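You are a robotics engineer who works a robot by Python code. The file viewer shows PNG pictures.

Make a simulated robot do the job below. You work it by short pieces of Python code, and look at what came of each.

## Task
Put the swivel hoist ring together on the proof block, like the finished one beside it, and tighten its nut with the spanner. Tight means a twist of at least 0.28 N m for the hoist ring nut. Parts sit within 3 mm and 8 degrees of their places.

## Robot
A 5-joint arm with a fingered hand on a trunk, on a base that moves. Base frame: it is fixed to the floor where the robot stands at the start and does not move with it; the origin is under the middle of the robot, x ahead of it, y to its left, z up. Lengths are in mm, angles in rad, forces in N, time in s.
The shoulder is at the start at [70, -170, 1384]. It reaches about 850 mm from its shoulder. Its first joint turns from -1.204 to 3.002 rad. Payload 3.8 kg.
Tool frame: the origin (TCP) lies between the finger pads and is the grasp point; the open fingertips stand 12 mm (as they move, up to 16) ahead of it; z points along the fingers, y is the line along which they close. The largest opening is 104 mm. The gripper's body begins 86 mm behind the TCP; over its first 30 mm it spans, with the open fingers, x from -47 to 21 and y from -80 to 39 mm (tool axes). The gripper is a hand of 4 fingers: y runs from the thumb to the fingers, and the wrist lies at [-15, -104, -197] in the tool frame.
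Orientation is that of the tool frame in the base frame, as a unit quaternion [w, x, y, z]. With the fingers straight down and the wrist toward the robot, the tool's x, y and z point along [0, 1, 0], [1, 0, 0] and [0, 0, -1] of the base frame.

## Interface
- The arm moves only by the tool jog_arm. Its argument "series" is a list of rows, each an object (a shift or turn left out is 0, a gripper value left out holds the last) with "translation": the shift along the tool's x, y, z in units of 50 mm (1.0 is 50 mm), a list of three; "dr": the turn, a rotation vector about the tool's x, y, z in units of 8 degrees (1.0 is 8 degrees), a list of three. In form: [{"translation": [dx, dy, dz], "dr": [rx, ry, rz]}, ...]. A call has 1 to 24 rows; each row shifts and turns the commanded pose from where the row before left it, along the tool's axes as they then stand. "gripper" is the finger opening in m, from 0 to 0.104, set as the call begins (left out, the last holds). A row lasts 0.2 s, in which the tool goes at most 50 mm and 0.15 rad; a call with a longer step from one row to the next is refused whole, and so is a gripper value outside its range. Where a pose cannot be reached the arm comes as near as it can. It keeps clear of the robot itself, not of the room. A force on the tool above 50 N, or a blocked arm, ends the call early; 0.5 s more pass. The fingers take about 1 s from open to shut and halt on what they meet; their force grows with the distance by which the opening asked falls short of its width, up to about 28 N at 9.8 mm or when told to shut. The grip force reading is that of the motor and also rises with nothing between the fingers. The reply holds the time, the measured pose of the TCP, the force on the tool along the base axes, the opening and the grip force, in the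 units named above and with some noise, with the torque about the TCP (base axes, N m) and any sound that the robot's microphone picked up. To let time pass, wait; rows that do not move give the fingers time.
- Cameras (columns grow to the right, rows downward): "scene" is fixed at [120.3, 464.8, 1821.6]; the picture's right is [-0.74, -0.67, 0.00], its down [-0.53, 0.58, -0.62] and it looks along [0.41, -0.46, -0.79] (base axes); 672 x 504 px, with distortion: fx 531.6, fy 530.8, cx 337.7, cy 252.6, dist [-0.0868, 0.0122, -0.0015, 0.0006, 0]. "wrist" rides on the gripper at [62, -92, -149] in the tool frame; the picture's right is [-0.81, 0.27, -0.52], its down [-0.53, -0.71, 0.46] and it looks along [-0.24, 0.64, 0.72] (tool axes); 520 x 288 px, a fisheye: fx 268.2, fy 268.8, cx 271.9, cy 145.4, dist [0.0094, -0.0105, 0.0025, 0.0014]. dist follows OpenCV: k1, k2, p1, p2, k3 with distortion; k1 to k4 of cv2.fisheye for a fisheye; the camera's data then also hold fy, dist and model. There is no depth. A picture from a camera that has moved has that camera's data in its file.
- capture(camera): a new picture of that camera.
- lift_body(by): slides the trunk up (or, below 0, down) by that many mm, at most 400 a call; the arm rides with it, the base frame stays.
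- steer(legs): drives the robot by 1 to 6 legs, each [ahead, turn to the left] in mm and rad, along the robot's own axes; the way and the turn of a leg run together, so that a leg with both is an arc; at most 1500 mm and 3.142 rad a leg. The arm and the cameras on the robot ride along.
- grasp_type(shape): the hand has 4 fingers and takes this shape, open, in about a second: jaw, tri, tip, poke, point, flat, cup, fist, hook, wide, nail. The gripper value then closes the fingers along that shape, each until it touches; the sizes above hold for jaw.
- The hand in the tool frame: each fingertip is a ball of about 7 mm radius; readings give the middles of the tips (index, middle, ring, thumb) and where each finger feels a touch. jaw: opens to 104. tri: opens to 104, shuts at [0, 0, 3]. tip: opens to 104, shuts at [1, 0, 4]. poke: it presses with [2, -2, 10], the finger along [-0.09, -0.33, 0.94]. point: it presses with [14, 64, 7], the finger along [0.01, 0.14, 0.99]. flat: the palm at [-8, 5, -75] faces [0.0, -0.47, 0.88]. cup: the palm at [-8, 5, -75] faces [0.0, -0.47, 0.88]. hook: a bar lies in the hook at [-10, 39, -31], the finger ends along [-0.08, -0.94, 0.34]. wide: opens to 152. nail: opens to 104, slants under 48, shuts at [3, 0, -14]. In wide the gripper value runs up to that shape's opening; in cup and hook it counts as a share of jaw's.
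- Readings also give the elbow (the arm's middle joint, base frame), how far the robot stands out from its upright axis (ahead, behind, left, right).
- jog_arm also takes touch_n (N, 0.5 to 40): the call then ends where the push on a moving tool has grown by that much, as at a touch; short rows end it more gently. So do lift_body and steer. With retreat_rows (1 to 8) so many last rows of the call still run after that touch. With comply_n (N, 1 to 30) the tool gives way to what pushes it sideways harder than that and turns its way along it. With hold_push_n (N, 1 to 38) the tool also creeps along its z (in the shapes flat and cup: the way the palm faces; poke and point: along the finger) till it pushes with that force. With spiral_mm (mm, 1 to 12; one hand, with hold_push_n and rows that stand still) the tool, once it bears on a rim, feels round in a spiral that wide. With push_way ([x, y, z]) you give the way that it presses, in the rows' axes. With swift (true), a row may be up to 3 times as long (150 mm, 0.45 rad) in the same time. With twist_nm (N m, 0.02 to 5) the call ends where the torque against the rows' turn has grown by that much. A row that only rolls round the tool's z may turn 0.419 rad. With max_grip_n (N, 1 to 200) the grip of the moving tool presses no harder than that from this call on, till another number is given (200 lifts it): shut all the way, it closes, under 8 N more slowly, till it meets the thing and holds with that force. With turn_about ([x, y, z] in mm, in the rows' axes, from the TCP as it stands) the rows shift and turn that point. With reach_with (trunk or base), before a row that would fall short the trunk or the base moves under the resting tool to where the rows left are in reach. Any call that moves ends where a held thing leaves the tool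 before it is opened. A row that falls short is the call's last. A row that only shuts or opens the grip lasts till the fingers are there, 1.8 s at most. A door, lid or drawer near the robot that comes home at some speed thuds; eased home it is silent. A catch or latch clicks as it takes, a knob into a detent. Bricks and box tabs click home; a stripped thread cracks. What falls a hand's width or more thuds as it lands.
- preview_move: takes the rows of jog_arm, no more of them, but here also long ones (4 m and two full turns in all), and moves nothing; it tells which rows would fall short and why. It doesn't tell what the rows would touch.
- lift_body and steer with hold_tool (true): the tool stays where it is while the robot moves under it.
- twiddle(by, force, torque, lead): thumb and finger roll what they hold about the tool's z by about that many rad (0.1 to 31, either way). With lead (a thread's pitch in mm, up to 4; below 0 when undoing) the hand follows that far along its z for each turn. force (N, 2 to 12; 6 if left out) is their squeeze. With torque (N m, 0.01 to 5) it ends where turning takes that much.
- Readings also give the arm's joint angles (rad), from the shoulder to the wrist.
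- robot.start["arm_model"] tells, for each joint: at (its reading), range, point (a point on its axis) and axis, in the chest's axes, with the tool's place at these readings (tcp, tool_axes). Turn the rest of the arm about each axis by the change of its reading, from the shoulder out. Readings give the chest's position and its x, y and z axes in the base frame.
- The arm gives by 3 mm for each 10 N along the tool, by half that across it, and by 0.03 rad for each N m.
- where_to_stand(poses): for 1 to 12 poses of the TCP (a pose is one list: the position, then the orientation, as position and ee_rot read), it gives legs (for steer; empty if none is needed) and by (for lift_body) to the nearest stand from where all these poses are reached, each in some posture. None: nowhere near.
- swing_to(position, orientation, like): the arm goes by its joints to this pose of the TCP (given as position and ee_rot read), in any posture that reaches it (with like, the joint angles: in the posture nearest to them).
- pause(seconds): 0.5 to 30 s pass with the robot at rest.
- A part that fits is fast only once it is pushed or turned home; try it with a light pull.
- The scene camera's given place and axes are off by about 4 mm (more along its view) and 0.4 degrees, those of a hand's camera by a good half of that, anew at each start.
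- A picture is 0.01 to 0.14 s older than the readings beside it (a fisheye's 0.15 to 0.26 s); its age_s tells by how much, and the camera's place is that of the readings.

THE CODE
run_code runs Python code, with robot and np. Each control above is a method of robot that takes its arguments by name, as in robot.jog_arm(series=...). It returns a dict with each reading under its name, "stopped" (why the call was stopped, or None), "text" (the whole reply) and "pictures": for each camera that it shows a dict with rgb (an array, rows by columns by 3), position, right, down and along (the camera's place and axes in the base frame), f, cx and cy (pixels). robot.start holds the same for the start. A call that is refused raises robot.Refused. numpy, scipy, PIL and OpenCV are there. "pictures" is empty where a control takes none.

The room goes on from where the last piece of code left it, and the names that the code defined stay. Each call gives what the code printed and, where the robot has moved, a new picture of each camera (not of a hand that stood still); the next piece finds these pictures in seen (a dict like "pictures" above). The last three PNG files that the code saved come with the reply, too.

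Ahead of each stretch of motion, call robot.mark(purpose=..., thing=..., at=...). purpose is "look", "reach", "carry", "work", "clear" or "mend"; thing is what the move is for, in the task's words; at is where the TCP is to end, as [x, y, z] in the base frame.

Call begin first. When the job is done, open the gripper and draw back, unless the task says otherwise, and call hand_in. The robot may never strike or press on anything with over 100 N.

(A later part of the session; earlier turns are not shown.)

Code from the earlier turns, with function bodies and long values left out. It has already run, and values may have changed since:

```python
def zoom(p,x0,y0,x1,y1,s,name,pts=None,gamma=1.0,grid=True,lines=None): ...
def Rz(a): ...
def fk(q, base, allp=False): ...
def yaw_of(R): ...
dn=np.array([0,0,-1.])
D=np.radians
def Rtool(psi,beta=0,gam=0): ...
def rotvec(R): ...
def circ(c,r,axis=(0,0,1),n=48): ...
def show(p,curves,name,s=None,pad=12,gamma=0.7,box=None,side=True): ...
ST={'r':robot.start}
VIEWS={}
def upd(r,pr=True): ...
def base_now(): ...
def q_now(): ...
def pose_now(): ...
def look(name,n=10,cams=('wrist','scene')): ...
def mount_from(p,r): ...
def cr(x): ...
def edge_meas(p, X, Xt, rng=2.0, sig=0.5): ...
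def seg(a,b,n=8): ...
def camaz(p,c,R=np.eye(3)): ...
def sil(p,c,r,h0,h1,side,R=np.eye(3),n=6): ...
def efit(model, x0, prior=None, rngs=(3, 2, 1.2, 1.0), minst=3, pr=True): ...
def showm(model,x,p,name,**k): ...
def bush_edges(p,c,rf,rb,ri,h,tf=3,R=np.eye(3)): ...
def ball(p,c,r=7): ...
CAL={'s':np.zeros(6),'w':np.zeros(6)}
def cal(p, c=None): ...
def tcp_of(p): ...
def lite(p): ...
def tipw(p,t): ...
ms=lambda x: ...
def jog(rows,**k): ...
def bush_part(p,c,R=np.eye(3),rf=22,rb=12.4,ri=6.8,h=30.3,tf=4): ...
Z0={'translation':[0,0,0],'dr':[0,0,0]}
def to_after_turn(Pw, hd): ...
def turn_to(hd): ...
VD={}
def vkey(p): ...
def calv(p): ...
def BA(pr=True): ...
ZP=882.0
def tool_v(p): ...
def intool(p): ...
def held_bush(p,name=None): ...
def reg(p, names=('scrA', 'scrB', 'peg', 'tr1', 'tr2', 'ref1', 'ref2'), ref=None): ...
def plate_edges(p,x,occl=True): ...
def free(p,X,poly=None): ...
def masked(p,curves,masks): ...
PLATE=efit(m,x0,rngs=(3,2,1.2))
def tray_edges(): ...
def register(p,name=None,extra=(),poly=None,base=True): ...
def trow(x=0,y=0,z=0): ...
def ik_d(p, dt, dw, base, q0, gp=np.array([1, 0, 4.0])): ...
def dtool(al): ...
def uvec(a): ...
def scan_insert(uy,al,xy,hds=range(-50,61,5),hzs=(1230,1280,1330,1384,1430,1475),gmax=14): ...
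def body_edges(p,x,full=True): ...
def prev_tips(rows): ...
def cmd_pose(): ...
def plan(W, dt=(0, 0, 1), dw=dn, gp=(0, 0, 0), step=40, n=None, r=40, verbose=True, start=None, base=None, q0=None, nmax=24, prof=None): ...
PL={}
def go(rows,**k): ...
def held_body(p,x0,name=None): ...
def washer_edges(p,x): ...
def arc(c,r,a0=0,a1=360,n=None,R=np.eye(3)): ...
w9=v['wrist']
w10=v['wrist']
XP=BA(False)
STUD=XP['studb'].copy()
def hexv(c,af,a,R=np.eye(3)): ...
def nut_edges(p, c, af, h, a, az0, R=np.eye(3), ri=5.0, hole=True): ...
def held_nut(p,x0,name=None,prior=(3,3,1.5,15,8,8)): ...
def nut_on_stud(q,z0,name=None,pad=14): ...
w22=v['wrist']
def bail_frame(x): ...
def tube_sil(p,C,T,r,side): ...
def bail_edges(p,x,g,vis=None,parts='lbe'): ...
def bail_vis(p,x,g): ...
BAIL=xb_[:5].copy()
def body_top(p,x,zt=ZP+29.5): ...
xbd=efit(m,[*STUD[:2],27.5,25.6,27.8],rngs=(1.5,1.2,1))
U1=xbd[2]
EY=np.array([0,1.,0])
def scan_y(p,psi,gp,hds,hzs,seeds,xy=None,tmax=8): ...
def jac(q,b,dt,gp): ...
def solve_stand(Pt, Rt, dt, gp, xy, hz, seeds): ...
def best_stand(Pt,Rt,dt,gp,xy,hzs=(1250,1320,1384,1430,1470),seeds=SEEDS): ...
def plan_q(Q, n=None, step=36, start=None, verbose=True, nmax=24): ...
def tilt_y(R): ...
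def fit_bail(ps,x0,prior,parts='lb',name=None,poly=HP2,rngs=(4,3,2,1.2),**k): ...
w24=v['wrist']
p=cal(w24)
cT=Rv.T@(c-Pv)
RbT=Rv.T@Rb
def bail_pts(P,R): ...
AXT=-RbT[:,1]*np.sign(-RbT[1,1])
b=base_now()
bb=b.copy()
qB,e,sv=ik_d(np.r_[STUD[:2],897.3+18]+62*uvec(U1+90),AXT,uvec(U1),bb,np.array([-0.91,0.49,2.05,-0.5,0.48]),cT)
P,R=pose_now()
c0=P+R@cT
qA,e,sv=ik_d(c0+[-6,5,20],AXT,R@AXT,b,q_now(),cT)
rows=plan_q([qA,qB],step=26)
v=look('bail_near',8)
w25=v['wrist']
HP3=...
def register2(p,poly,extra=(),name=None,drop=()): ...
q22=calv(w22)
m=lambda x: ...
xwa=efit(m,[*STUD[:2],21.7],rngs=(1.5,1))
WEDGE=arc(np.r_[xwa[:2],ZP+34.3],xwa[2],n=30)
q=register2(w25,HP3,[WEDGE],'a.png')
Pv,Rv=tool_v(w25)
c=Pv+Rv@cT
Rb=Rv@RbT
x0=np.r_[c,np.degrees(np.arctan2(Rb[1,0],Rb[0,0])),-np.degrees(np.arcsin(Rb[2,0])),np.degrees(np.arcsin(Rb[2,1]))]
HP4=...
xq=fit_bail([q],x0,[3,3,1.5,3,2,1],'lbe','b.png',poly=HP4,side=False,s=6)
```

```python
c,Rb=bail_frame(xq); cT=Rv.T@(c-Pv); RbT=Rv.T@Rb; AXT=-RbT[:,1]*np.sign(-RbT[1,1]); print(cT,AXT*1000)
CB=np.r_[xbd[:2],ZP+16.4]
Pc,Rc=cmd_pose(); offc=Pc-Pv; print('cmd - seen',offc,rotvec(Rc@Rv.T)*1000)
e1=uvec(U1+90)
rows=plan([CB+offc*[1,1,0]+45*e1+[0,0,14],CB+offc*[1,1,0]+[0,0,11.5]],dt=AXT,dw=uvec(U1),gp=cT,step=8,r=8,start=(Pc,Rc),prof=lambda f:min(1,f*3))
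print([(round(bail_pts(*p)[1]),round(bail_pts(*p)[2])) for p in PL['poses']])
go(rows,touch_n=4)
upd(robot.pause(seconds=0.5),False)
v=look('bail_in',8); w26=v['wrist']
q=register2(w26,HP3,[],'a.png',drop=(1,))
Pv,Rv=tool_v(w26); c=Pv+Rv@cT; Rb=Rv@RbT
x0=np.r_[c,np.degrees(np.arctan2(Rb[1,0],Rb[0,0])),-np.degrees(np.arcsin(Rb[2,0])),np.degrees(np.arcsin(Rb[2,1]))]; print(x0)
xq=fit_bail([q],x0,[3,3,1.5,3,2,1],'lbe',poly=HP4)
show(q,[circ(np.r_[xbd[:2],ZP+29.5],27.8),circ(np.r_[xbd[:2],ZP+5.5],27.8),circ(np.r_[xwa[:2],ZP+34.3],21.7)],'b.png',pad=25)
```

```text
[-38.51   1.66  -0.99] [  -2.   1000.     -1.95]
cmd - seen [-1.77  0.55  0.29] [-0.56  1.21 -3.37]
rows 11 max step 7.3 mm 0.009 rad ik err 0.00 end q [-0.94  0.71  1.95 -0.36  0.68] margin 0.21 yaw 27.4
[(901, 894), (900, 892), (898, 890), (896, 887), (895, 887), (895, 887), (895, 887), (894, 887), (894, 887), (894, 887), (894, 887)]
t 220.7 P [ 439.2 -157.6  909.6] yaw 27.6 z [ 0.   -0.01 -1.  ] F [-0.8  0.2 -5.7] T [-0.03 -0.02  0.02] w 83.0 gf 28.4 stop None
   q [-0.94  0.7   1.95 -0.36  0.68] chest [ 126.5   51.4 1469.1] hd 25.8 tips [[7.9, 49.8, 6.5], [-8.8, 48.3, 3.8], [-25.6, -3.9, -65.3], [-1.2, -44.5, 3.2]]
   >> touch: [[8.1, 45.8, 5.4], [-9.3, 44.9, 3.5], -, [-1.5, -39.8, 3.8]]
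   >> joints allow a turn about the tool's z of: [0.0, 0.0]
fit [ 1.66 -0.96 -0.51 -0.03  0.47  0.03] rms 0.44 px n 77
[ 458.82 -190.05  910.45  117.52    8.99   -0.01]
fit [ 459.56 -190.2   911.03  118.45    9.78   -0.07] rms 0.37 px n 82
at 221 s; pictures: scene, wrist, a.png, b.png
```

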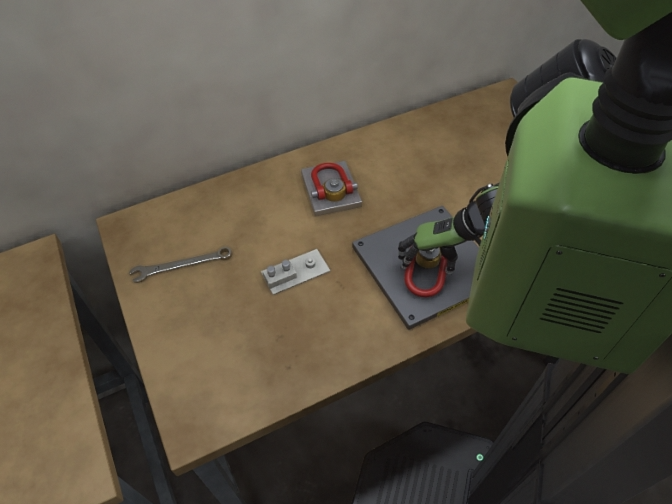

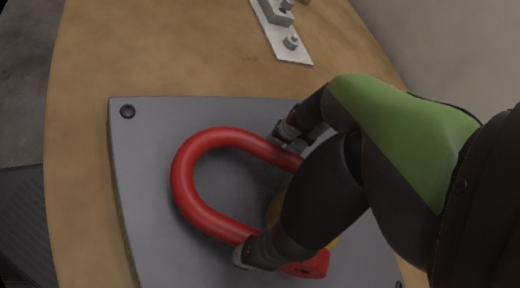

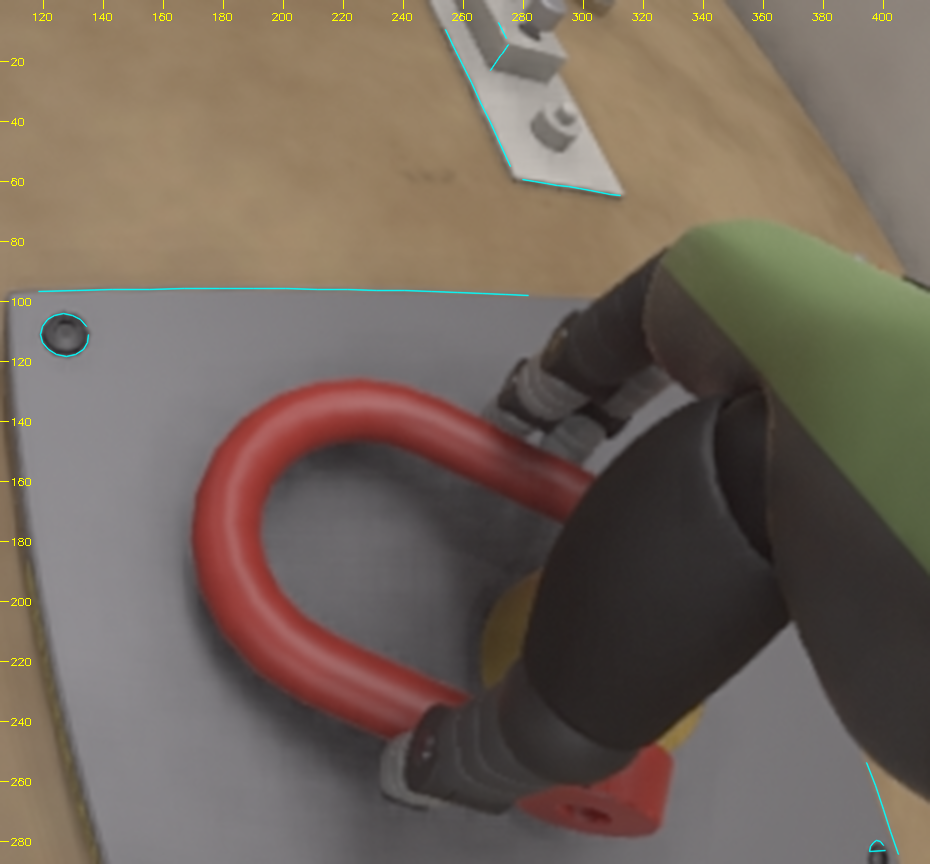

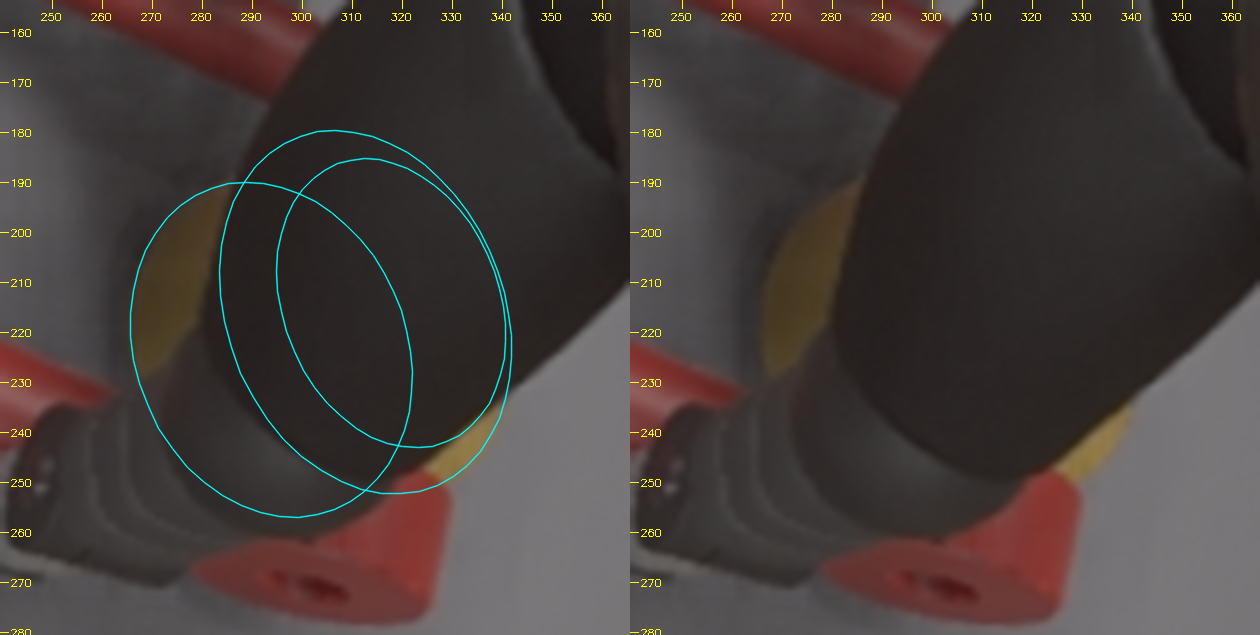

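```python
c,Rb=bail_frame(xq); cT=Rv.T@(c-Pv); RbT=Rv.T@Rb; AXT=-RbT[:,1]*np.sign(-RbT[1,1])
Pc,Rc=cmd_pose(); offc=(Pc+Rc@cT)-c; dyaw=np.degrees(np.arctan2(*(Rc@AXT)[[1,0]])-np.arctan2(*(Rv@AXT)[[1,0]])); print(offc,dyaw)
T=CB+offc+0.3*uvec(U1+90)
rows=plan([T+[0,0,10],T+[0,0,-3]],dt=AXT,dw=uvec(U1+dyaw),gp=cT,step=3,r=1,start=(Pc,Rc),prof=lambda f:min(1,f*4))
go(rows,touch_n=8)
upd(robot.pause(seconds=0.5))
v=look('bail_down',8); w27=v['wrist']
q=register2(w27,HP3,[],drop=(1,))
Pv,Rv=tool_v(w27); c=Pv+Rv@cT; Rb=Rv@RbT
x0=np.r_[c,np.degrees(np.arctan2(Rb[1,0],Rb[0,0])),-np.degrees(np.arcsin(Rb[2,0])),np.degrees(np.arcsin(Rb[2,1]))]; print(x0)
xq=fit_bail([q],np.r_[x0[:2],898.4,x0[3],5,0],[3,3,1.5,3,2,1],'lbe','a.png',poly=HP4,side=False,s=6)
```

```text
[ 0.22  0.79 -0.51] -0.25533725624890663
rows 8 max step 2.9 mm 0.010 rad ik err 0.00 end q [-0.89  0.63  1.9  -0.37  0.6 ] margin 0.21 yaw 26.2
t 223.3 P [ 440.3 -156.8  899.9] yaw 26.2 z [ 0.01 -0.02 -1.  ] F [ 0.2 -0.4 -3.5] T [0.02 0.01 0.01] w 84.7 gf 28.5 stop stopped in row 8: the force on the tool changed by as much as was asked; the commanded pose now lies on the row's line, as far along as the tool got
   q [-0.91  0.66  1.93 -0.38  0.64] chest [ 126.1   51.2 1469. ] hd 25.8 tips [[7.9, 49.8, 6.5], [-9.2, 48.7, 4.6], [-25.6, -3.9, -65.3], [1.7, -44.7, 4.0]]
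   >> touch: [[7.3, 45.3, 4.8], [-9.1, 45.1, 5.2], -, [0.7, -40.5, 5.2]]
   >> joints allow a turn about the tool's z of: [0.0, 0.0]
   >> stopped in row 8: the force on the tool changed by as much as was asked; the commanded pose now lies on the row's line, as far along as the tool got
t 223.8 P [ 441.  -155.8  900.5] yaw 26.4 z [ 0.01 -0.03 -1.  ] F [-0.4 -0.4 -3.1] T [ 0.03  0.07 -0.01] w 83.6 gf 27.6 stop None
   q [-0.91  0.66  1.93 -0.38  0.64] chest [ 126.3   51.5 1469.1] hd 25.8 tips [[7.9, 49.8, 6.5], [-9.2, 48.7, 4.6], [-25.6, -3.9, -65.3], [0.7, -45.0, 2.4]]
   >> mean force: [-0.25, -0.77, -3.42]
   >> touch: [[8.5, 45.6, 4.9], [-8.6, 45.3, 5.6], -, [1.4, -40.8, 5.6]]
fit [ 0.24 -1.3  -0.04 -0.11  0.01 -0.79] rms 0.38 px n 77
[ 460.8  -188.77  903.26  117.16   10.91    0.13]
fit [ 459.85 -188.93  898.17  116.26    4.2     0.22] rms 0.33 px n 72
at 224 s; pictures: scene, wrist, a.png
```

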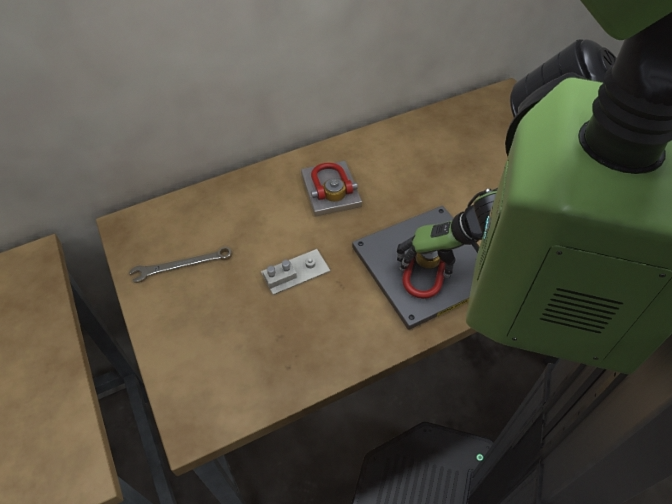

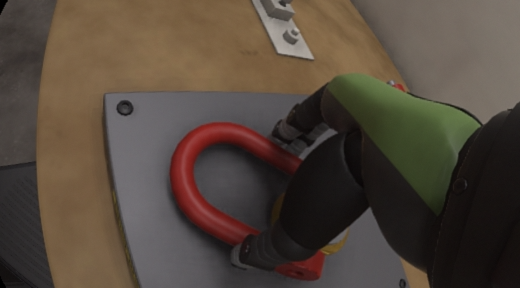

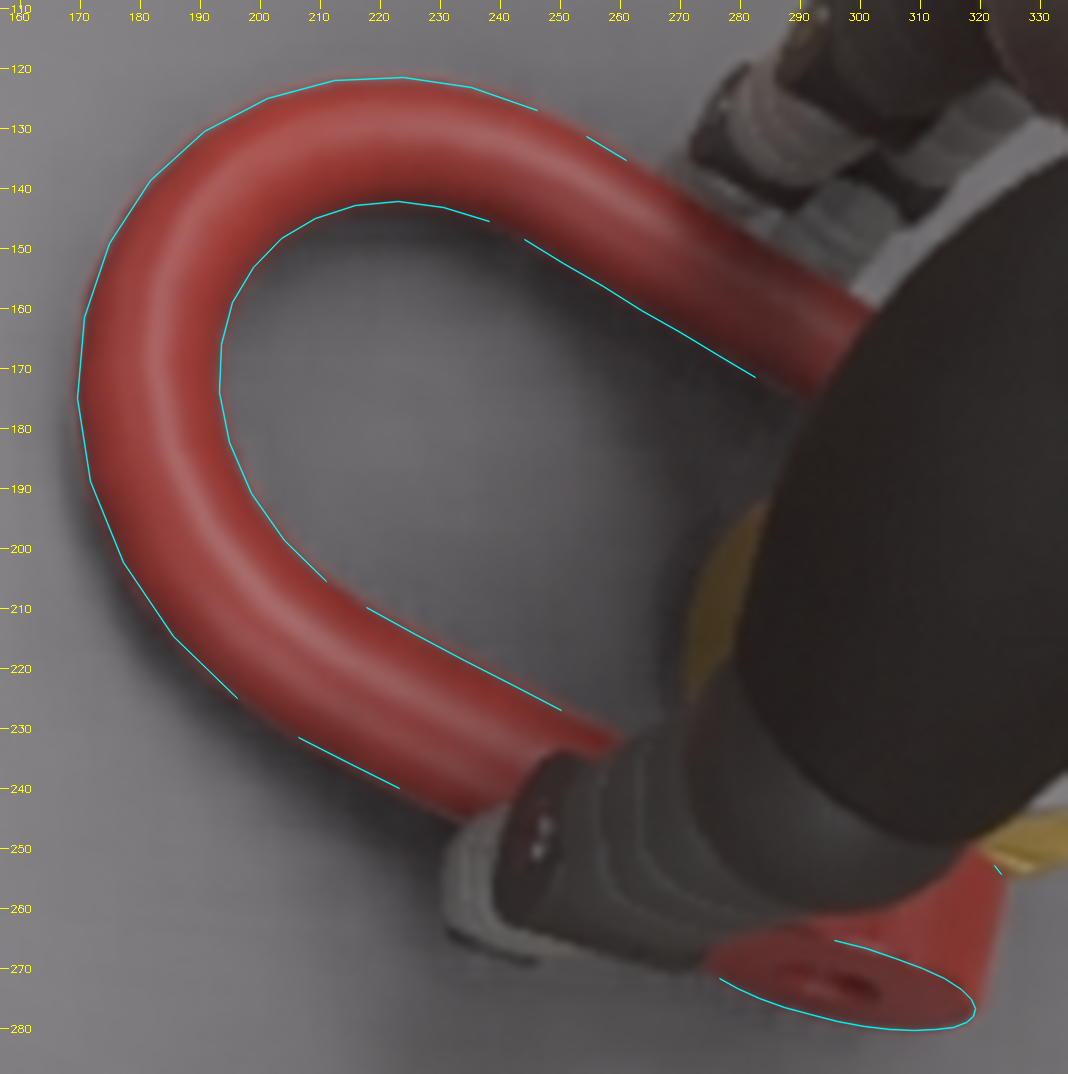

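```python
def body_bits(q,x):
    c=np.r_[x[:2],0]; R=Rz(D(U1))
    return [(q,arc(c+[0,0,ZP+5.6],27.8,75,135,n=12,R=R)),(q,arc(c+[0,0,ZP+29.5],27.8,212,250,n=10,R=R))]
for w in (w26,w27):
    q=calv(w); m=lambda x:body_bits(q,x); x=efit(m,xbd[:2],prior=[3,3],rngs=(2,1.5,1))
show(q,[X for _,(X,Xt) in m(x)]+[circ(np.r_[xwa[:2],ZP+34.3],21.7)],'a.png',pad=25)
zoom(VIEWS['bail_down']['scene'],392,225,472,305,10,'b.png',gamma=0.7)
```

```text
fit [ 460.86 -190.43] rms 0.13 px n 20
fit [ 460.09 -190.46] rms 0.14 px n 22
at 224 s; pictures: a.png, b.png
```

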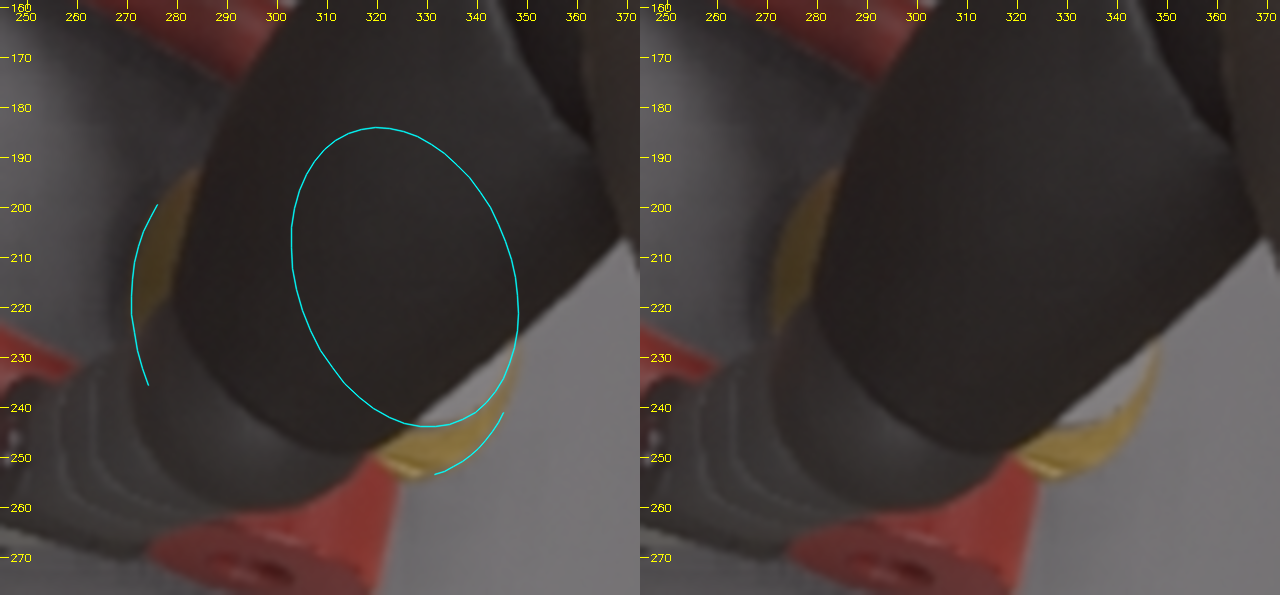

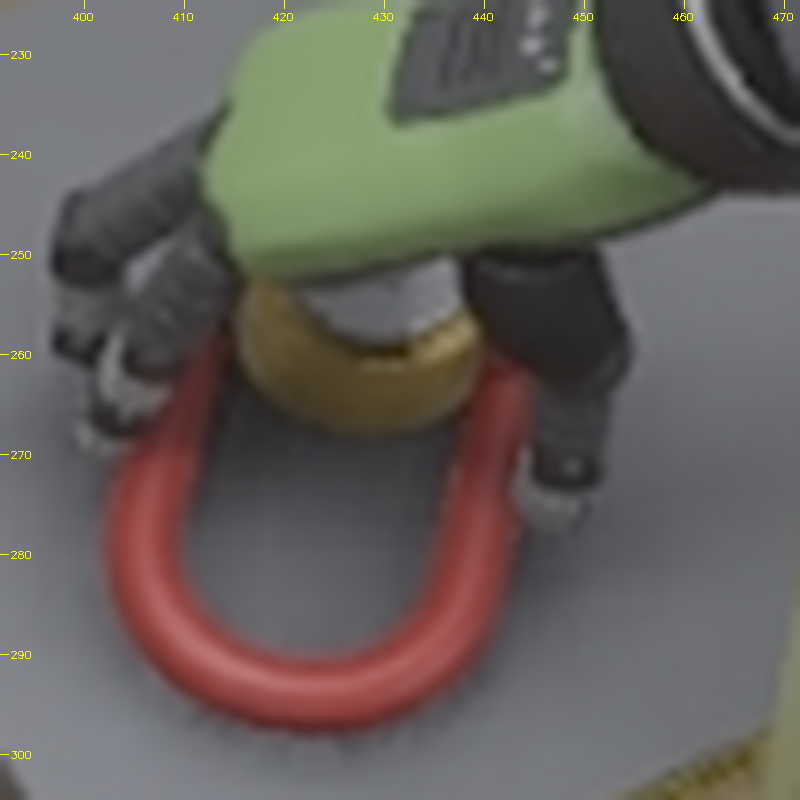

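```python
c,Rb=bail_frame(xq); cT=Rv.T@(c-Pv); RbT=Rv.T@Rb; AXT=-RbT[:,1]*np.sign(-RbT[1,1])
Pc,Rc=cmd_pose(); ya=np.degrees(np.arctan2(*(Rc@AXT)[[1,0]])); dz=(Rc@AXT)[2]; print(Pc,Pv,ya)
T=Pc+Rc@cT-1.6*uvec(U1+90)+[0,0,-0.8]
go(plan([T],dt=AXT,dw=uvec(ya+0.7),gp=cT,n=3,start=(Pc,Rc))+[Z0,Z0])
def check_bail(nm):
    global xq,Pv,Rv
    v=look(nm,8); w=v['wrist']; q=register2(w,HP3,[],drop=(1,)); Pv,Rv=tool_v(w)
    xq=fit_bail([q],np.r_[xq[:2],898.3,xq[3],4.8,0],[3,3,0.5,3,0.5,0.3],'lbe',poly=HP4)
    x=efit(lambda x:body_bits(q,x),xbd[:2],prior=[3,3],rngs=(2,1.5,1))
    d=xq[:2]-x; print('along',d@uvec(U1+90)[:2],'across',d@uvec(U1)[:2],'yaw',xq[3]-90-U1)
check_bail('bail_down2')
```

```text
[ 441.7  -155.26  899.08] [ 441.53 -154.87  900.6 ] 26.135846703783468
rows 3 max step 0.9 mm 0.013 rad ik err 0.00 end q [-0.91  0.66  1.92 -0.37  0.63] margin 0.24 yaw 26.9
t 224.9 P [ 440.8 -157.6  900.5] yaw 26.8 z [ 0.01 -0.03 -1.  ] F [ 0.7  0.  -1. ] T [ 0.05  0.08 -0.01] w 82.6 gf 27.5 stop None
   q [-0.91  0.66  1.92 -0.38  0.63] chest [ 125.9   51.7 1469.1] hd 25.8 tips [[7.9, 49.8, 6.5], [-9.2, 48.7, 4.6], [-25.6, -3.9, -65.3], [0.7, -45.0, 2.4]]
   >> mean force: [0.08, 0.14, -1.98]
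   >> touch: [[7.8, 44.9, 5.3], [-8.1, 44.4, 4.4], -, [1.0, -41.4, 4.7]]
   >> joints allow a turn about the tool's z of: [0.0, 0.0]
fit [-0.17 -0.91 -0.66 -1.2  -0.13  0.92] rms 0.39 px n 75
fit [ 460.38 -190.88  898.39  116.42    4.66    0.03] rms 0.35 px n 79
fit [ 460.06 -190.64] rms 0.13 px n 22
along -0.3629432602828048 across 0.17685401762212513 yaw -0.8405625009659978
at 225 s; pictures: scene, wrist
```

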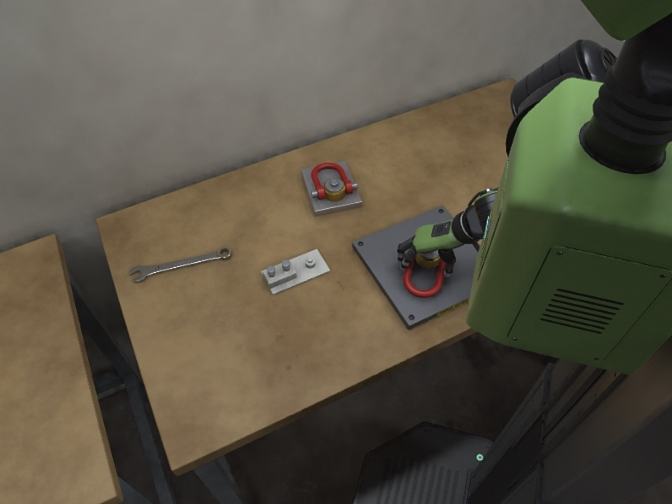

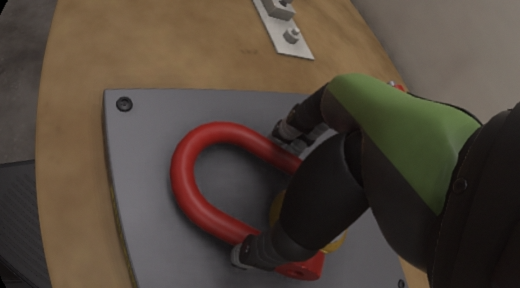

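```python
def pin_edges(p,x,k=0):
    c=np.array([x[0],x[1],x[2]]); az=camaz(p,c); r=x[3]; L=x[4]
    return [(p,arc(c,r,az+95,az+265)),(p,arc(c-[0,0,L],r,az-70,az+70)),(p,sil(p,c,r,-L+2,-2,1)),(p,sil(p,c,r,-L+2,-2,-1))]
vs=[calv(w10),calv(w9),calv(VIEWS['wash_grip']['wrist']),calv(w25)]
PIN={}
for nm in ('pinL','pinR'):
    m=lambda x:sum([pin_edges(p,x) for p in vs],[]); PIN[nm]=efit(m,[*XP[nm],7.7,14],prior=[2,2,1,1,3],rngs=(2,1.5,1))
    if nm=='pinL': showm(m,PIN[nm],vs[2],'a.png',pad=10); showm(m,PIN[nm],vs[1],'b.png',pad=10)
GP=np.array([1,0,4.]); xy=base_now()[:2]
for al in (50,60):
    for psi in range(-40,81,15):
        o=best_stand(np.r_[PIN['pinL'][:2],900],Rtool(psi,-al),dtool(al),GP,xy,hzs=(1250,1320,1384,1470),seeds=[[0,0.3,1.5,-0.5,-0.9,0.5],[-.3,.8,1.6,-.8,0,0.9]])
        print(al,psi,o[:2])
```

```text
fit [685.31  71.61 907.56   8.39  13.61] rms 0.44 px n 186
fit [673.87  39.46 906.77   8.76  13.  ] rms 0.36 px n 183
50 -40 [(19, 0.21, np.float64(75.7), 1470, 1202, [0.15, 0.63, 0.72, -1.8, 1.3]), (19, 0.21, np.float64(75.7), 1470, 1202, [0.15, 0.63, 0.72, -1.8, 1.3])]
50 -25 [(43, 0.22, np.float64(79.0), 1470, 1198, [-0.09, 0.65, 1.02, -1.79, 1.26]), (43, 0.22, np.float64(79.0), 1470, 1198, [-0.09, 0.65, 1.02, -1.79, 1.26])]
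50 -10 [(61, 0.29, np.float64(83.6), 1470, 1210, [-0.32, 0.68, 1.24, -1.72, 1.27]), (61, 0.29, np.float64(83.6), 1470, 1210, [-0.32, 0.68, 1.24, -1.72, 1.27])]
50 5 [(82, 0.42, np.float64(90.4), 1470, 1241, [-0.59, 0.72, 1.4, -1.59, 1.34]), (82, 0.42, np.float64(90.4), 1470, 1241, [-0.59, 0.72, 1.4, -1.59, 1.34])]
50 20 [(113, 0.21, np.float64(105.8), 1470, 1294, [-0.95, 0.7, 1.46, -1.37, 1.58]), (64, 0.3, np.float64(85.8), 1384, 1231, [-0.85, 0.95, 1.86, -1.68, 1.36])]
50 35 [(6, 0.19, np.float64(66.8), 1250, 1159, [-0.75, 1.28, 2.33, -1.82, 1.08]), (6, 0.19, np.float64(66.8), 1250, 1159, [-0.75, 1.28, 2.33, -1.82, 1.08])]
50 50 []
50 65 [(120, 0.27, np.float64(15.1), 1470, 1133, [-0.0, -0.13, 1.35, -0.32, -1.25]), (120, 0.27, np.float64(15.1), 1470, 1133, [-0.0, -0.13, 1.35, -0.32, -1.25])]
50 80 [(118, 0.77, np.float64(40.7), 1470, 1158, [-0.3, 0.37, 1.54, -0.23, -0.69]), (118, 0.77, np.float64(40.7), 1470, 1158, [-0.3, 0.37, 1.54, -0.23, -0.69])]
60 -40 []
60 -25 [(19, 0.25, np.float64(85.3), 1470, 1200, [-0.03, 0.66, 0.74, -1.75, 1.18]), (19, 0.25, np.float64(85.3), 1470, 1200, [-0.03, 0.66, 0.74, -1.75, 1.18])]
60 -10 [(49, 0.27, np.float64(89.5), 1470, 1206, [-0.29, 0.67, 1.05, -1.74, 1.2]), (49, 0.27, np.float64(89.5), 1470, 1206, [-0.29, 0.67, 1.05, -1.74, 1.2])]
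60 5 [(75, 0.37, np.float64(96.8), 1470, 1231, [-0.56, 0.68, 1.24, -1.64, 1.29]), (75, 0.37, np.float64(96.8), 1470, 1231, [-0.56, 0.68, 1.24, -1.64, 1.29])]
60 20 [(104, 0.27, np.float64(111.9), 1470, 1272, [-0.89, 0.62, 1.31, -1.45, 1.49]), (81, 0.24, np.float64(93.7), 1384, 1224, [-0.88, 0.88, 1.76, -1.77, 1.34])]
60 35 [(61, 0.12, np.float64(161.6), 1470, 1270, [-1.03, 0.07, 0.69, -0.81, 1.86]), (1, 0.06, np.float64(74.7), 1250, 1179, [-0.94, 1.34, 2.29, -1.95, 1.23])]
60 50 []
60 65 []
60 80 [(116, 0.49, np.float64(33.5), 1320, 1007, [-0.31, 0.35, 2.03, -0.57, -0.87]), (116, 0.49, np.float64(33.5), 1320, 1007, [-0.31, 0.35, 2.03, -0.57, -0.87])]
at 225 s; pictures: a.png, b.png
```

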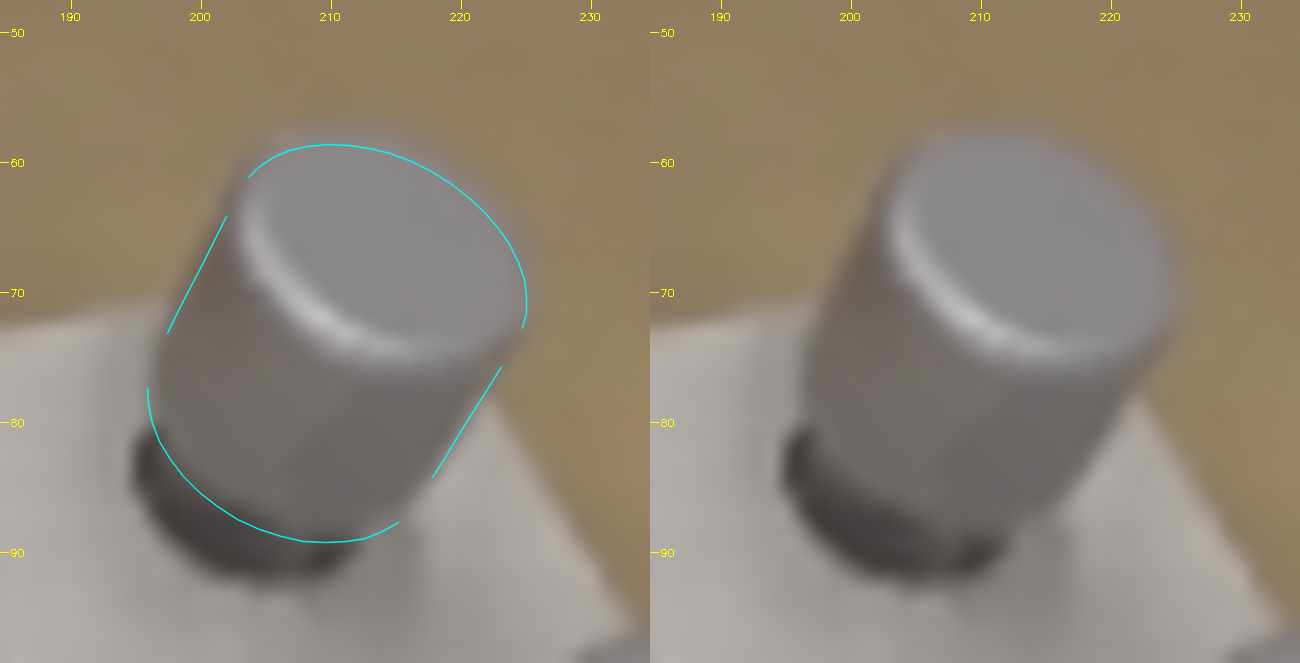

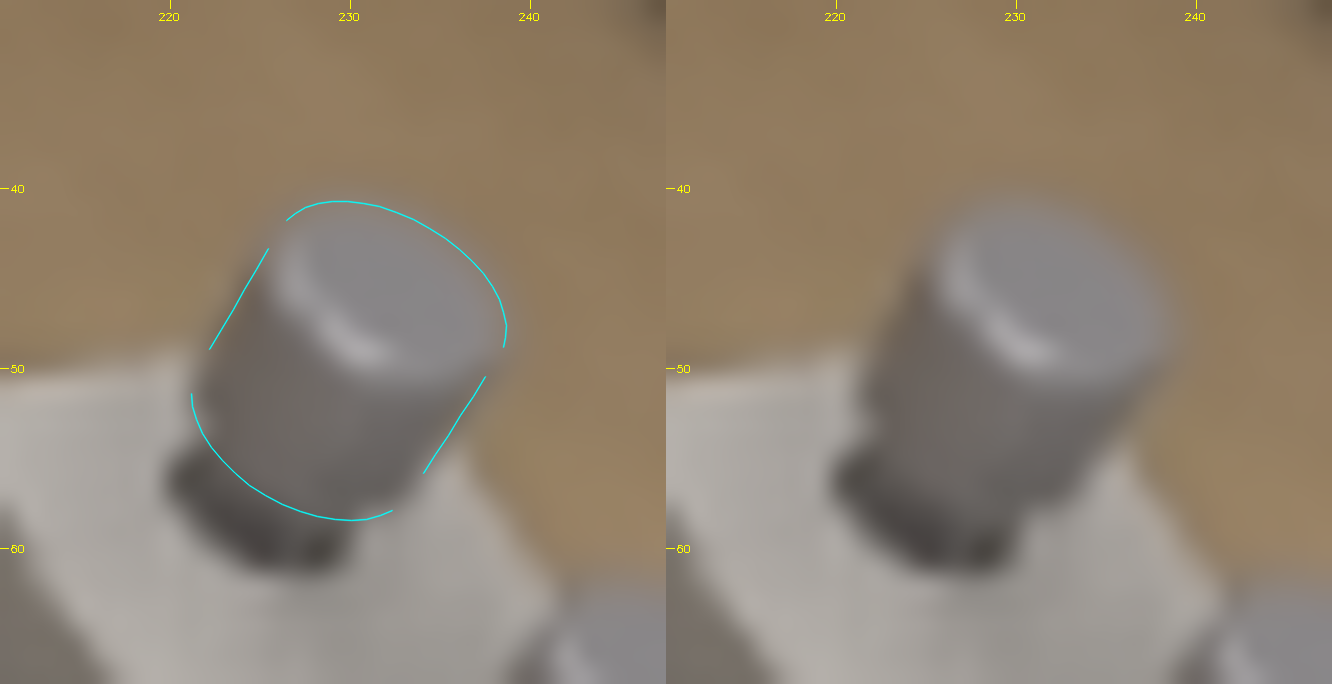

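```python
for al in (50,55):
    for psi in (85,95,105):
        o=best_stand(np.r_[PIN['pinR'][:2],900],Rtool(psi,-al),dtool(al),GP,xy,hzs=(1420,1469),seeds=[[-0.3,0.4,1.5,-0.3,-0.6,0.8]])
        print(al,psi,o[:2])
    for u in (27,60):
        dw=uvec(u)
        for hd in ((-26,-22,-18,-14) if u==27 else (-2,2,6,10)):
            b=(xy[0],xy[1],D(hd),1469); q=np.array([-.5,.2,1.8,-.4,1.1]); s=''
            for dist in (85,50):
                q,e,sv=ik_d(CB-dist*dw,dtool(al),dw,b,q); s+=' | %s e%.1f sv%.0f gam %.1f'%(q,e,sv,np.degrees(np.arcsin(fk(q,b)[1][2,1])))
            print('   u',u,'hd',hd,s)
```

```text
50 85 [(111, 0.72, np.float64(43.4), 1469, 1186, [-0.43, 0.5, 1.56, -0.11, -0.57]), (103, 0.67, np.float64(41.9), 1420, 1155, [-0.48, 0.58, 1.76, -0.26, -0.5])]
50 95 [(105, 0.6, np.float64(49.1), 1469, 1219, [-0.55, 0.63, 1.51, 0.07, -0.48]), (87, 0.56, np.float64(46.2), 1420, 1194, [-0.6, 0.73, 1.72, -0.07, -0.4])]
50 105 [(105, 0.52, np.float64(54.0), 1469, 1247, [-0.64, 0.73, 1.43, 0.27, -0.43]), (84, 0.47, np.float64(49.6), 1420, 1225, [-0.68, 0.84, 1.64, 0.13, -0.36])]
   u 27 hd -26  | [-0.54  0.02  1.71 -0.15  0.87] e0.0 sv59 gam 8.1 | [-0.48 -0.06  1.69 -0.2   0.79] e0.0 sv49 gam 7.2
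   u 27 hd -22  | [-0.56  0.1   1.78 -0.31  1.05] e0.0 sv83 gam 0.4 | [-0.49  0.02  1.76 -0.36  0.98] e0.0 sv76 gam -0.5
   u 27 hd -18  | [-0.58  0.18  1.81 -0.38  1.22] e0.0 sv100 gam -4.8 | [-0.51  0.09  1.8  -0.44  1.14] e0.0 sv94 gam -5.4
   u 27 hd -14  | [-0.62  0.25  1.84 -0.43  1.37] e0.0 sv111 gam -9.0 | [-0.54  0.17  1.82 -0.49  1.29] e0.0 sv107 gam -9.1
   u 60 hd -2  | [-0.64  0.52  1.48  0.3   1.22] e0.0 sv58 gam 15.1 | [-0.6   0.43  1.49  0.3   1.1 ] e0.0 sv54 gam 19.0
   u 60 hd 2  | [-0.71  0.6   1.55  0.17  1.41] e0.0 sv74 gam 5.7 | [-0.67  0.51  1.58  0.13  1.3 ] e0.0 sv74 gam 8.7
   u 60 hd 6  | [-0.77  0.68  1.58  0.11  1.59] e0.0 sv82 gam -1.8 | [-0.73  0.59  1.62  0.05  1.48] e0.0 sv85 gam 1.0
   u 60 hd 10  | [-0.84  0.74  1.58  0.09  1.75] e0.0 sv87 gam -8.2 | [-0.79  0.66  1.64  0.01  1.65] e0.0 sv91 gam -5.5
55 85 [(113, 0.71, np.float64(39.0), 1420, 1135, [-0.44, 0.49, 1.73, -0.21, -0.67]), (113, 0.77, np.float64(40.2), 1469, 1171, [-0.39, 0.42, 1.52, -0.05, -0.73])]
55 95 [(108, 0.65, np.float64(46.6), 1469, 1203, [-0.5, 0.57, 1.48, 0.12, -0.61]), (100, 0.6, np.float64(44.0), 1420, 1174, [-0.55, 0.65, 1.69, -0.03, -0.55])]
55 105 [(107, 0.56, np.float64(51.9), 1469, 1231, [-0.59, 0.67, 1.4, 0.31, -0.55]), (95, 0.51, np.float64(47.9), 1420, 1207, [-0.64, 0.77, 1.62, 0.17, -0.49])]
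   u 27 hd -26  | [-0.52  0.02  1.8  -0.42  0.87] e0.0 sv72 gam 1.2 | [-0.45 -0.05  1.79 -0.51  0.82] e0.0 sv65 gam -1.7
   u 27 hd -22  | [-0.53  0.1   1.84 -0.5   1.03] e0.0 sv91 gam -3.5 | [-0.46  0.02  1.82 -0.58  0.97] e0.0 sv85 gam -5.5
   u 27 hd -18  | [-0.56  0.17  1.86 -0.54  1.18] e0.0 sv105 gam -7.0 | [-0.48  0.09  1.84 -0.62  1.11] e0.0 sv101 gam -8.3
   u 27 hd -14  | [-0.59  0.24  1.88 -0.57  1.32] e0.0 sv115 gam -10.0 | [-0.51  0.16  1.86 -0.64  1.25] e0.0 sv112 gam -10.7
   u 60 hd -2  | [-0.66  0.54  1.59  0.11  1.21] e0.0 sv73 gam 11.4 | [-0.62  0.44  1.61  0.09  1.1 ] e0.0 sv71 gam 14.3
   u 60 hd 2  | [-0.72  0.62  1.63  0.02  1.39] e0.0 sv85 gam 3.9 | [-0.68  0.53  1.67 -0.03  1.28] e0.0 sv86 gam 6.4
   u 60 hd 6  | [-0.79  0.69  1.65 -0.03  1.56] e0.0 sv91 gam -2.4 | [-0.74  0.6   1.69 -0.1   1.45] e0.0 sv95 gam 0.1
   u 60 hd 10  | [-0.85  0.76  1.65 -0.04  1.72] e0.0 sv94 gam -8.2 | [-0.8   0.67  1.71 -0.12  1.61] e0.0 sv99 gam -5.5
at 225 s; pictures: none, as the robot has not moved
```

```python
robot.mark(purpose='clear',thing='bail',at=[420,-110,960])
jog([Z0,Z0],gripper=0.104)
b=base_now(); P,R=pose_now()
qA,e,sv=ik_d(P+[-2,4,24],EY,uvec(U1),b,q_now(),np.zeros(3)); print(qA,e,sv,tilt_y(fk(qA,b)[1]))
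qB=np.array([-0.72,0.42,2.2,-0.6,0.1]); print(fk(qB,b)[0],yaw_of(fk(qB,b)[1]),tilt_y(fk(qB,b)[1]),fk(qB,b)[1][:,2])
for qB in ([-0.75,0.45,2.2,-0.55,0.25],[-0.7,0.45,2.1,-0.5,0.1],[-0.65,0.45,2.1,-0.5,0.2]):
    Pq,Rq=fk(np.array(qB),b); print(qB,Pq,yaw_of(Rq),tilt_y(Rq),Rq[:,2])
```

```text
t 226.7 P [ 442.1 -157.3  898.7] yaw 27.1 z [ 0.01 -0.03 -1.  ] F [-0.2  0.3 -0.2] T [-0.04 -0.01 -0.03] w 103.9 gf 0.1 stop None
   q [-0.91  0.66  1.92 -0.37  0.63] chest [ 125.9   51.7 1469.1] hd 25.8 tips [[9.1, 58.2, 3.2], [-8.7, 59.0, 3.8], [-25.4, -7.5, -54.5], [0.0, -60.2, 0.7]]
   >> mean force: [0.3, 0.17, 0.13]
   >> joints allow a turn about the tool's z of: [0.0, 0.0]
[-0.98  0.78  1.98 -0.34  0.79] 2.2737367544323206e-13 43.909416128679595 2.6129734308077768
[506.1  -35.13 981.85] 41.11560699111129 -14.132209690279304 [ 0.3  -0.05 -0.95]
[-0.75, 0.45, 2.2, -0.55, 0.25] [499.57 -33.63 984.02] 36.40417400305242 -8.061544797626006 [ 0.27  0.03 -0.96]
[-0.7, 0.45, 2.1, -0.5, 0.1] [519.48 -47.92 962.58] 42.56801704122392 -15.805886263298301 [ 0.33 -0.06 -0.94]
[-0.65, 0.45, 2.1, -0.5, 0.2] [540.51 -33.51 975.59] 38.16064669973575 -12.086997376825478 [ 0.34  0.01 -0.94]
at 227 s; pictures: scene, wrist
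```

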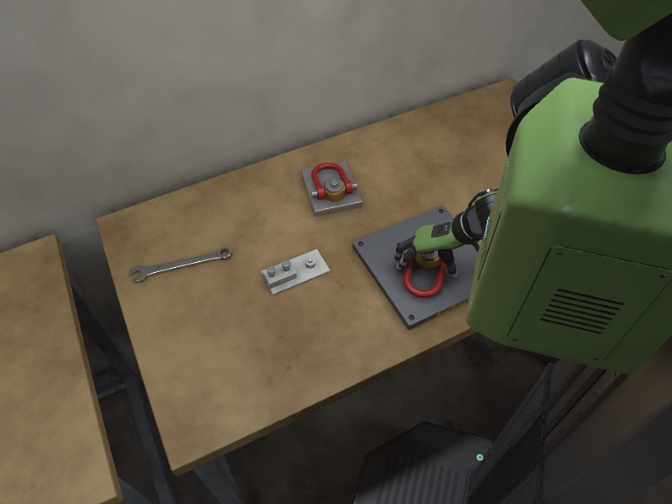

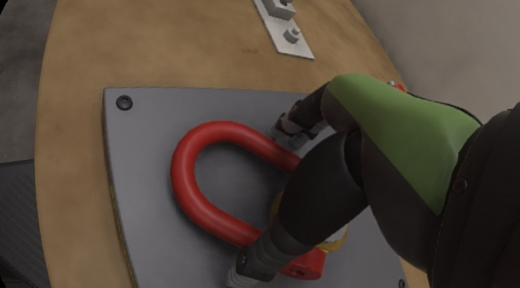

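```python
def d_cyl(X,c,ax,r,h0,h1):
    v=X-c; a=v@ax; rr=np.linalg.norm(v-np.outer(a,ax),axis=1); dr=rr-r; da=np.maximum(h0-a,a-h1)
    return np.where((dr<0)&(da<0),np.maximum(dr,da),np.hypot(np.maximum(dr,0),np.maximum(da,0)))
def d_box(X,c,yaw,half):
    v=np.abs((X-c)@Rz(yaw))-half; return np.linalg.norm(np.maximum(v,0),axis=1)+np.minimum(v.max(1),0)
UZ=np.array([0,0,1.]); WORLD={'bail':np.r_[460.5,-190.6,897.2,116.4,5],'pins':['pinL','pinR'],'inpins':[]}
def world_d(X):
    o={'table':X[:,2]-860.7,'plate':d_box(X,np.r_[STUD[:2],871],PLATE[2]/100,np.array([123,123,10])),
       'body':d_cyl(X,np.r_[STUD[:2],0],UZ,28,880,915.5),'nut':d_cyl(X,np.r_[STUD[:2],0],UZ,11,880,928.5),
       'holder':d_box(X,np.r_[(XP['pinL']+XP['pinR'])[:2]/2,872],PLATE[2]/100,np.array([17,33,12])),'peg':d_cyl(X,np.r_[XP['peg'][:2],0],UZ,10,860,884),
       'ref':d_box(X,np.array([770,-215,885.]),D(-32),np.array([70,62,42]))}
    for n in WORLD['pins']: o[n]=d_cyl(X,np.r_[XP[n][:2],0],UZ,8.5,884,906)
    c,R=bail_frame(WORLD['bail']); t=D(np.linspace(-90,90,15))[:,None]
    C=np.vstack([c+s*35*R[:,1]+np.linspace(0,65,14)[:,None]*R[:,0] for s in (1,-1)]+[c+65*R[:,0]+35*(np.cos(t)*R[:,0]+np.sin(t)*R[:,1])])
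    o['bail']=np.linalg.norm(X[:,None]-C[None],axis=2).min(1)-7.5
    o['eyes']=np.minimum(d_cyl(X,c,R[:,1],16.4,27,42.6),d_cyl(X,c,R[:,1],16.4,-42.6,-27))
    for s in WORLD['inpins']: o['head%d'%s]=d_cyl(X,c,s*R[:,1],8.5,42.6,57)
    return o
def hand_spheres(tips=None):
    t=np.array(ST['r']['fingertips'] if tips is None else tips,float); S=[]
    for i in range(3):
        S.append([*t[i],7.5])
        if t[i][2]>-25:
            k=np.array([t[i][0],max(t[i][1]+16,38),-30.]); S+=[[*(t[i]*.6+k*.4),9],[*k,10],[t[i][0],38,-55,11]]
        else: S+=[[t[i][0],20,-42,11],[t[i][0],30,-55,11]]
    k=np.array([0,min(t[3][1]-24,-42),-28.]); S+=[[*t[3],7.5],[*(t[3]*.6+k*.4),10],[*k,12],[0,-52,-60,18],[-10,-45,-95,32],[-12,5,-90,32],[-15,-70,-150,42],[-15,-104,-197,52],[64,-97,-156,24]]
    return np.array(S)
def clearance(poses=None,tips=None,skip=(),extra=None):
    S=hand_spheres(tips); poses=PL['poses'] if poses is None else poses; out=[]
    if extra is not None: S=np.vstack([S,extra])
    for P,R in poses:
        o=world_d(S[:,:3]@R.T+P); best=min(((v-S[:,3]).min(),k,int((v-S[:,3]).argmin())) for k,v in o.items() if k not in skip); out.append('%.0f%s%d'%best)
    print('  clear',out)
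qC=np.array([-0.66,0.52,1.92,-0.3,0.0])
rows=plan_q([qA,np.array([-0.88,0.66,2.05,-0.38,0.52]),qC],step=34); clearance()
print(robot.preview_move(series=rows)['text'])
```

```text
rows 9 max step 31.9 mm 0.108 rad margin 0.18
  path [[441, -160, 907], [441, -150, 924], [454, -123, 934], [471, -103, 941], [490, -91, 944], [510, -83, 945], [531, -79, 942], [545, -78, 939], [551, -79, 938]]
  clear ['7bail4', '21bail4', '22bail11', '32bail11', '32bail11', '24bail11', '27bail11', '28body13', '28body13']
every row is in reach
fingertips at the last pose, as now bent (base frame): [[583.0, -29.0, 945.0], [595.0, -41.0, 951.0], [538.0, -95.0, 995.0], [514.0, -125.0, 923.0]]
at 227 s; pictures: scene, wrist
```

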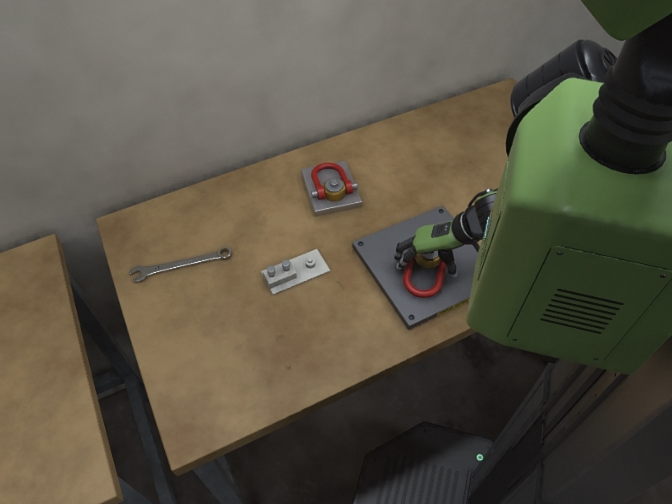

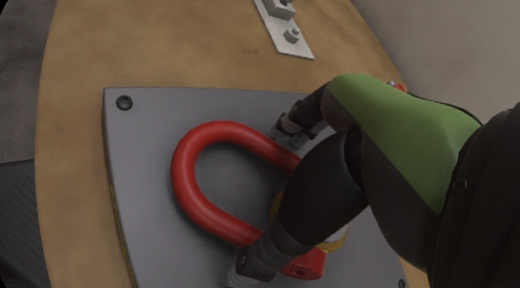

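```python
go(rows)
v=look('bail_left',8)
robot.mark(purpose='reach',thing='first pin',at=[674,39,902])
upd(robot.grasp_type(shape='tip'))
turn_to(D(47))
b=base_now(); AL=55; DT=dtool(AL)
PR=np.r_[XP['pinR'][:2],899.5]
q,e,sv=ik_d(PR,DT,dn,b,np.array([-0.5,0.57,1.48,0.12,-0.61])); Pg,Rg=fk(q,b); print(q,e,sv,yaw_of(Rg),Rg[:,2])
q2,e,sv=ik_d(PR-Rg[:,2]*45,DT,dn,b,q); print(q2,e,sv,yaw_of(fk(q2,b)[1]))
rows=plan_q([q2]); clearance()
zoom(VIEWS['bail_left']['scene'],392,225,472,305,10,'b.png',gamma=0.7)
```

```text
t 228.9 P [550.3 -79.9 937.8] yaw 50.7 z [ 0.44 -0.1  -0.89] F [0.2 0.5 0.8] T [0.03 0.02 0.03] w 103.9 gf 0.1 stop None
   q [-0.66  0.52  1.92 -0.31 -0.01] chest [ 126.4   50.1 1469.3] hd 25.8 tips [[9.1, 58.2, 3.2], [-8.7, 59.0, 3.8], [-25.4, -7.5, -54.5], [0.0, -60.2, 0.7]]
   >> joints allow a turn about the tool's z of: [0.0, 0.0]
t 229.8 P [550.1 -79.9 937.8] yaw 50.6 z [ 0.44 -0.1  -0.89] F [-0.1 -0.7  0.1] T [0. 0. 0.] w 104.0 gf 0.0 stop None
   q [-0.66  0.52  1.92 -0.31 -0.  ] chest [ 126.3   49.9 1469.3] hd 25.8 tips [[-0.7, 57.7, 2.0], [-8.3, -3.4, -45.4], [-25.4, -7.5, -54.5], [0.0, -60.2, 0.7]]
t 231.5 P [568.7  85.  939.5] yaw 72.0 z [ 0.45  0.07 -0.89] F [-0.3  0.   0.3] T [ 0.01  0.   -0.03] w 104.0 gf 0.1 stop None
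   q [-0.66  0.52  1.92 -0.3  -0.  ] chest [ 125.9   49.8 1469. ] hd 47.2 tips [[-0.7, 57.7, 2.0], [-8.6, -4.1, -47.4], [-25.4, -7.5, -54.5], [0.0, -60.2, 0.7]]
[-0.5   0.57  1.47  0.13 -0.61] 1.0800249583553523e-11 107.77934375760205 95.75248373606904 [ 0.82  0.08 -0.57]
[-0.65  0.65  1.62  0.16 -0.6 ] 1.1368683772161603e-13 108.12388730673406 102.64345097298335
rows 9 max step 12.5 mm 0.108 rad margin 0.49
  path [[572, 82, 936], [578, 78, 934], [588, 71, 931], [598, 64, 929], [608, 57, 927], [617, 50, 927], [627, 42, 927], [633, 37, 928], [636, 35, 928]]
  clear ['54table10', '52table10', '51table10', '50table10', '43peg10', '35peg10', '33peg10', '35peg10', '37peg10']
at 232 s; pictures: scene, wrist, b.png
```

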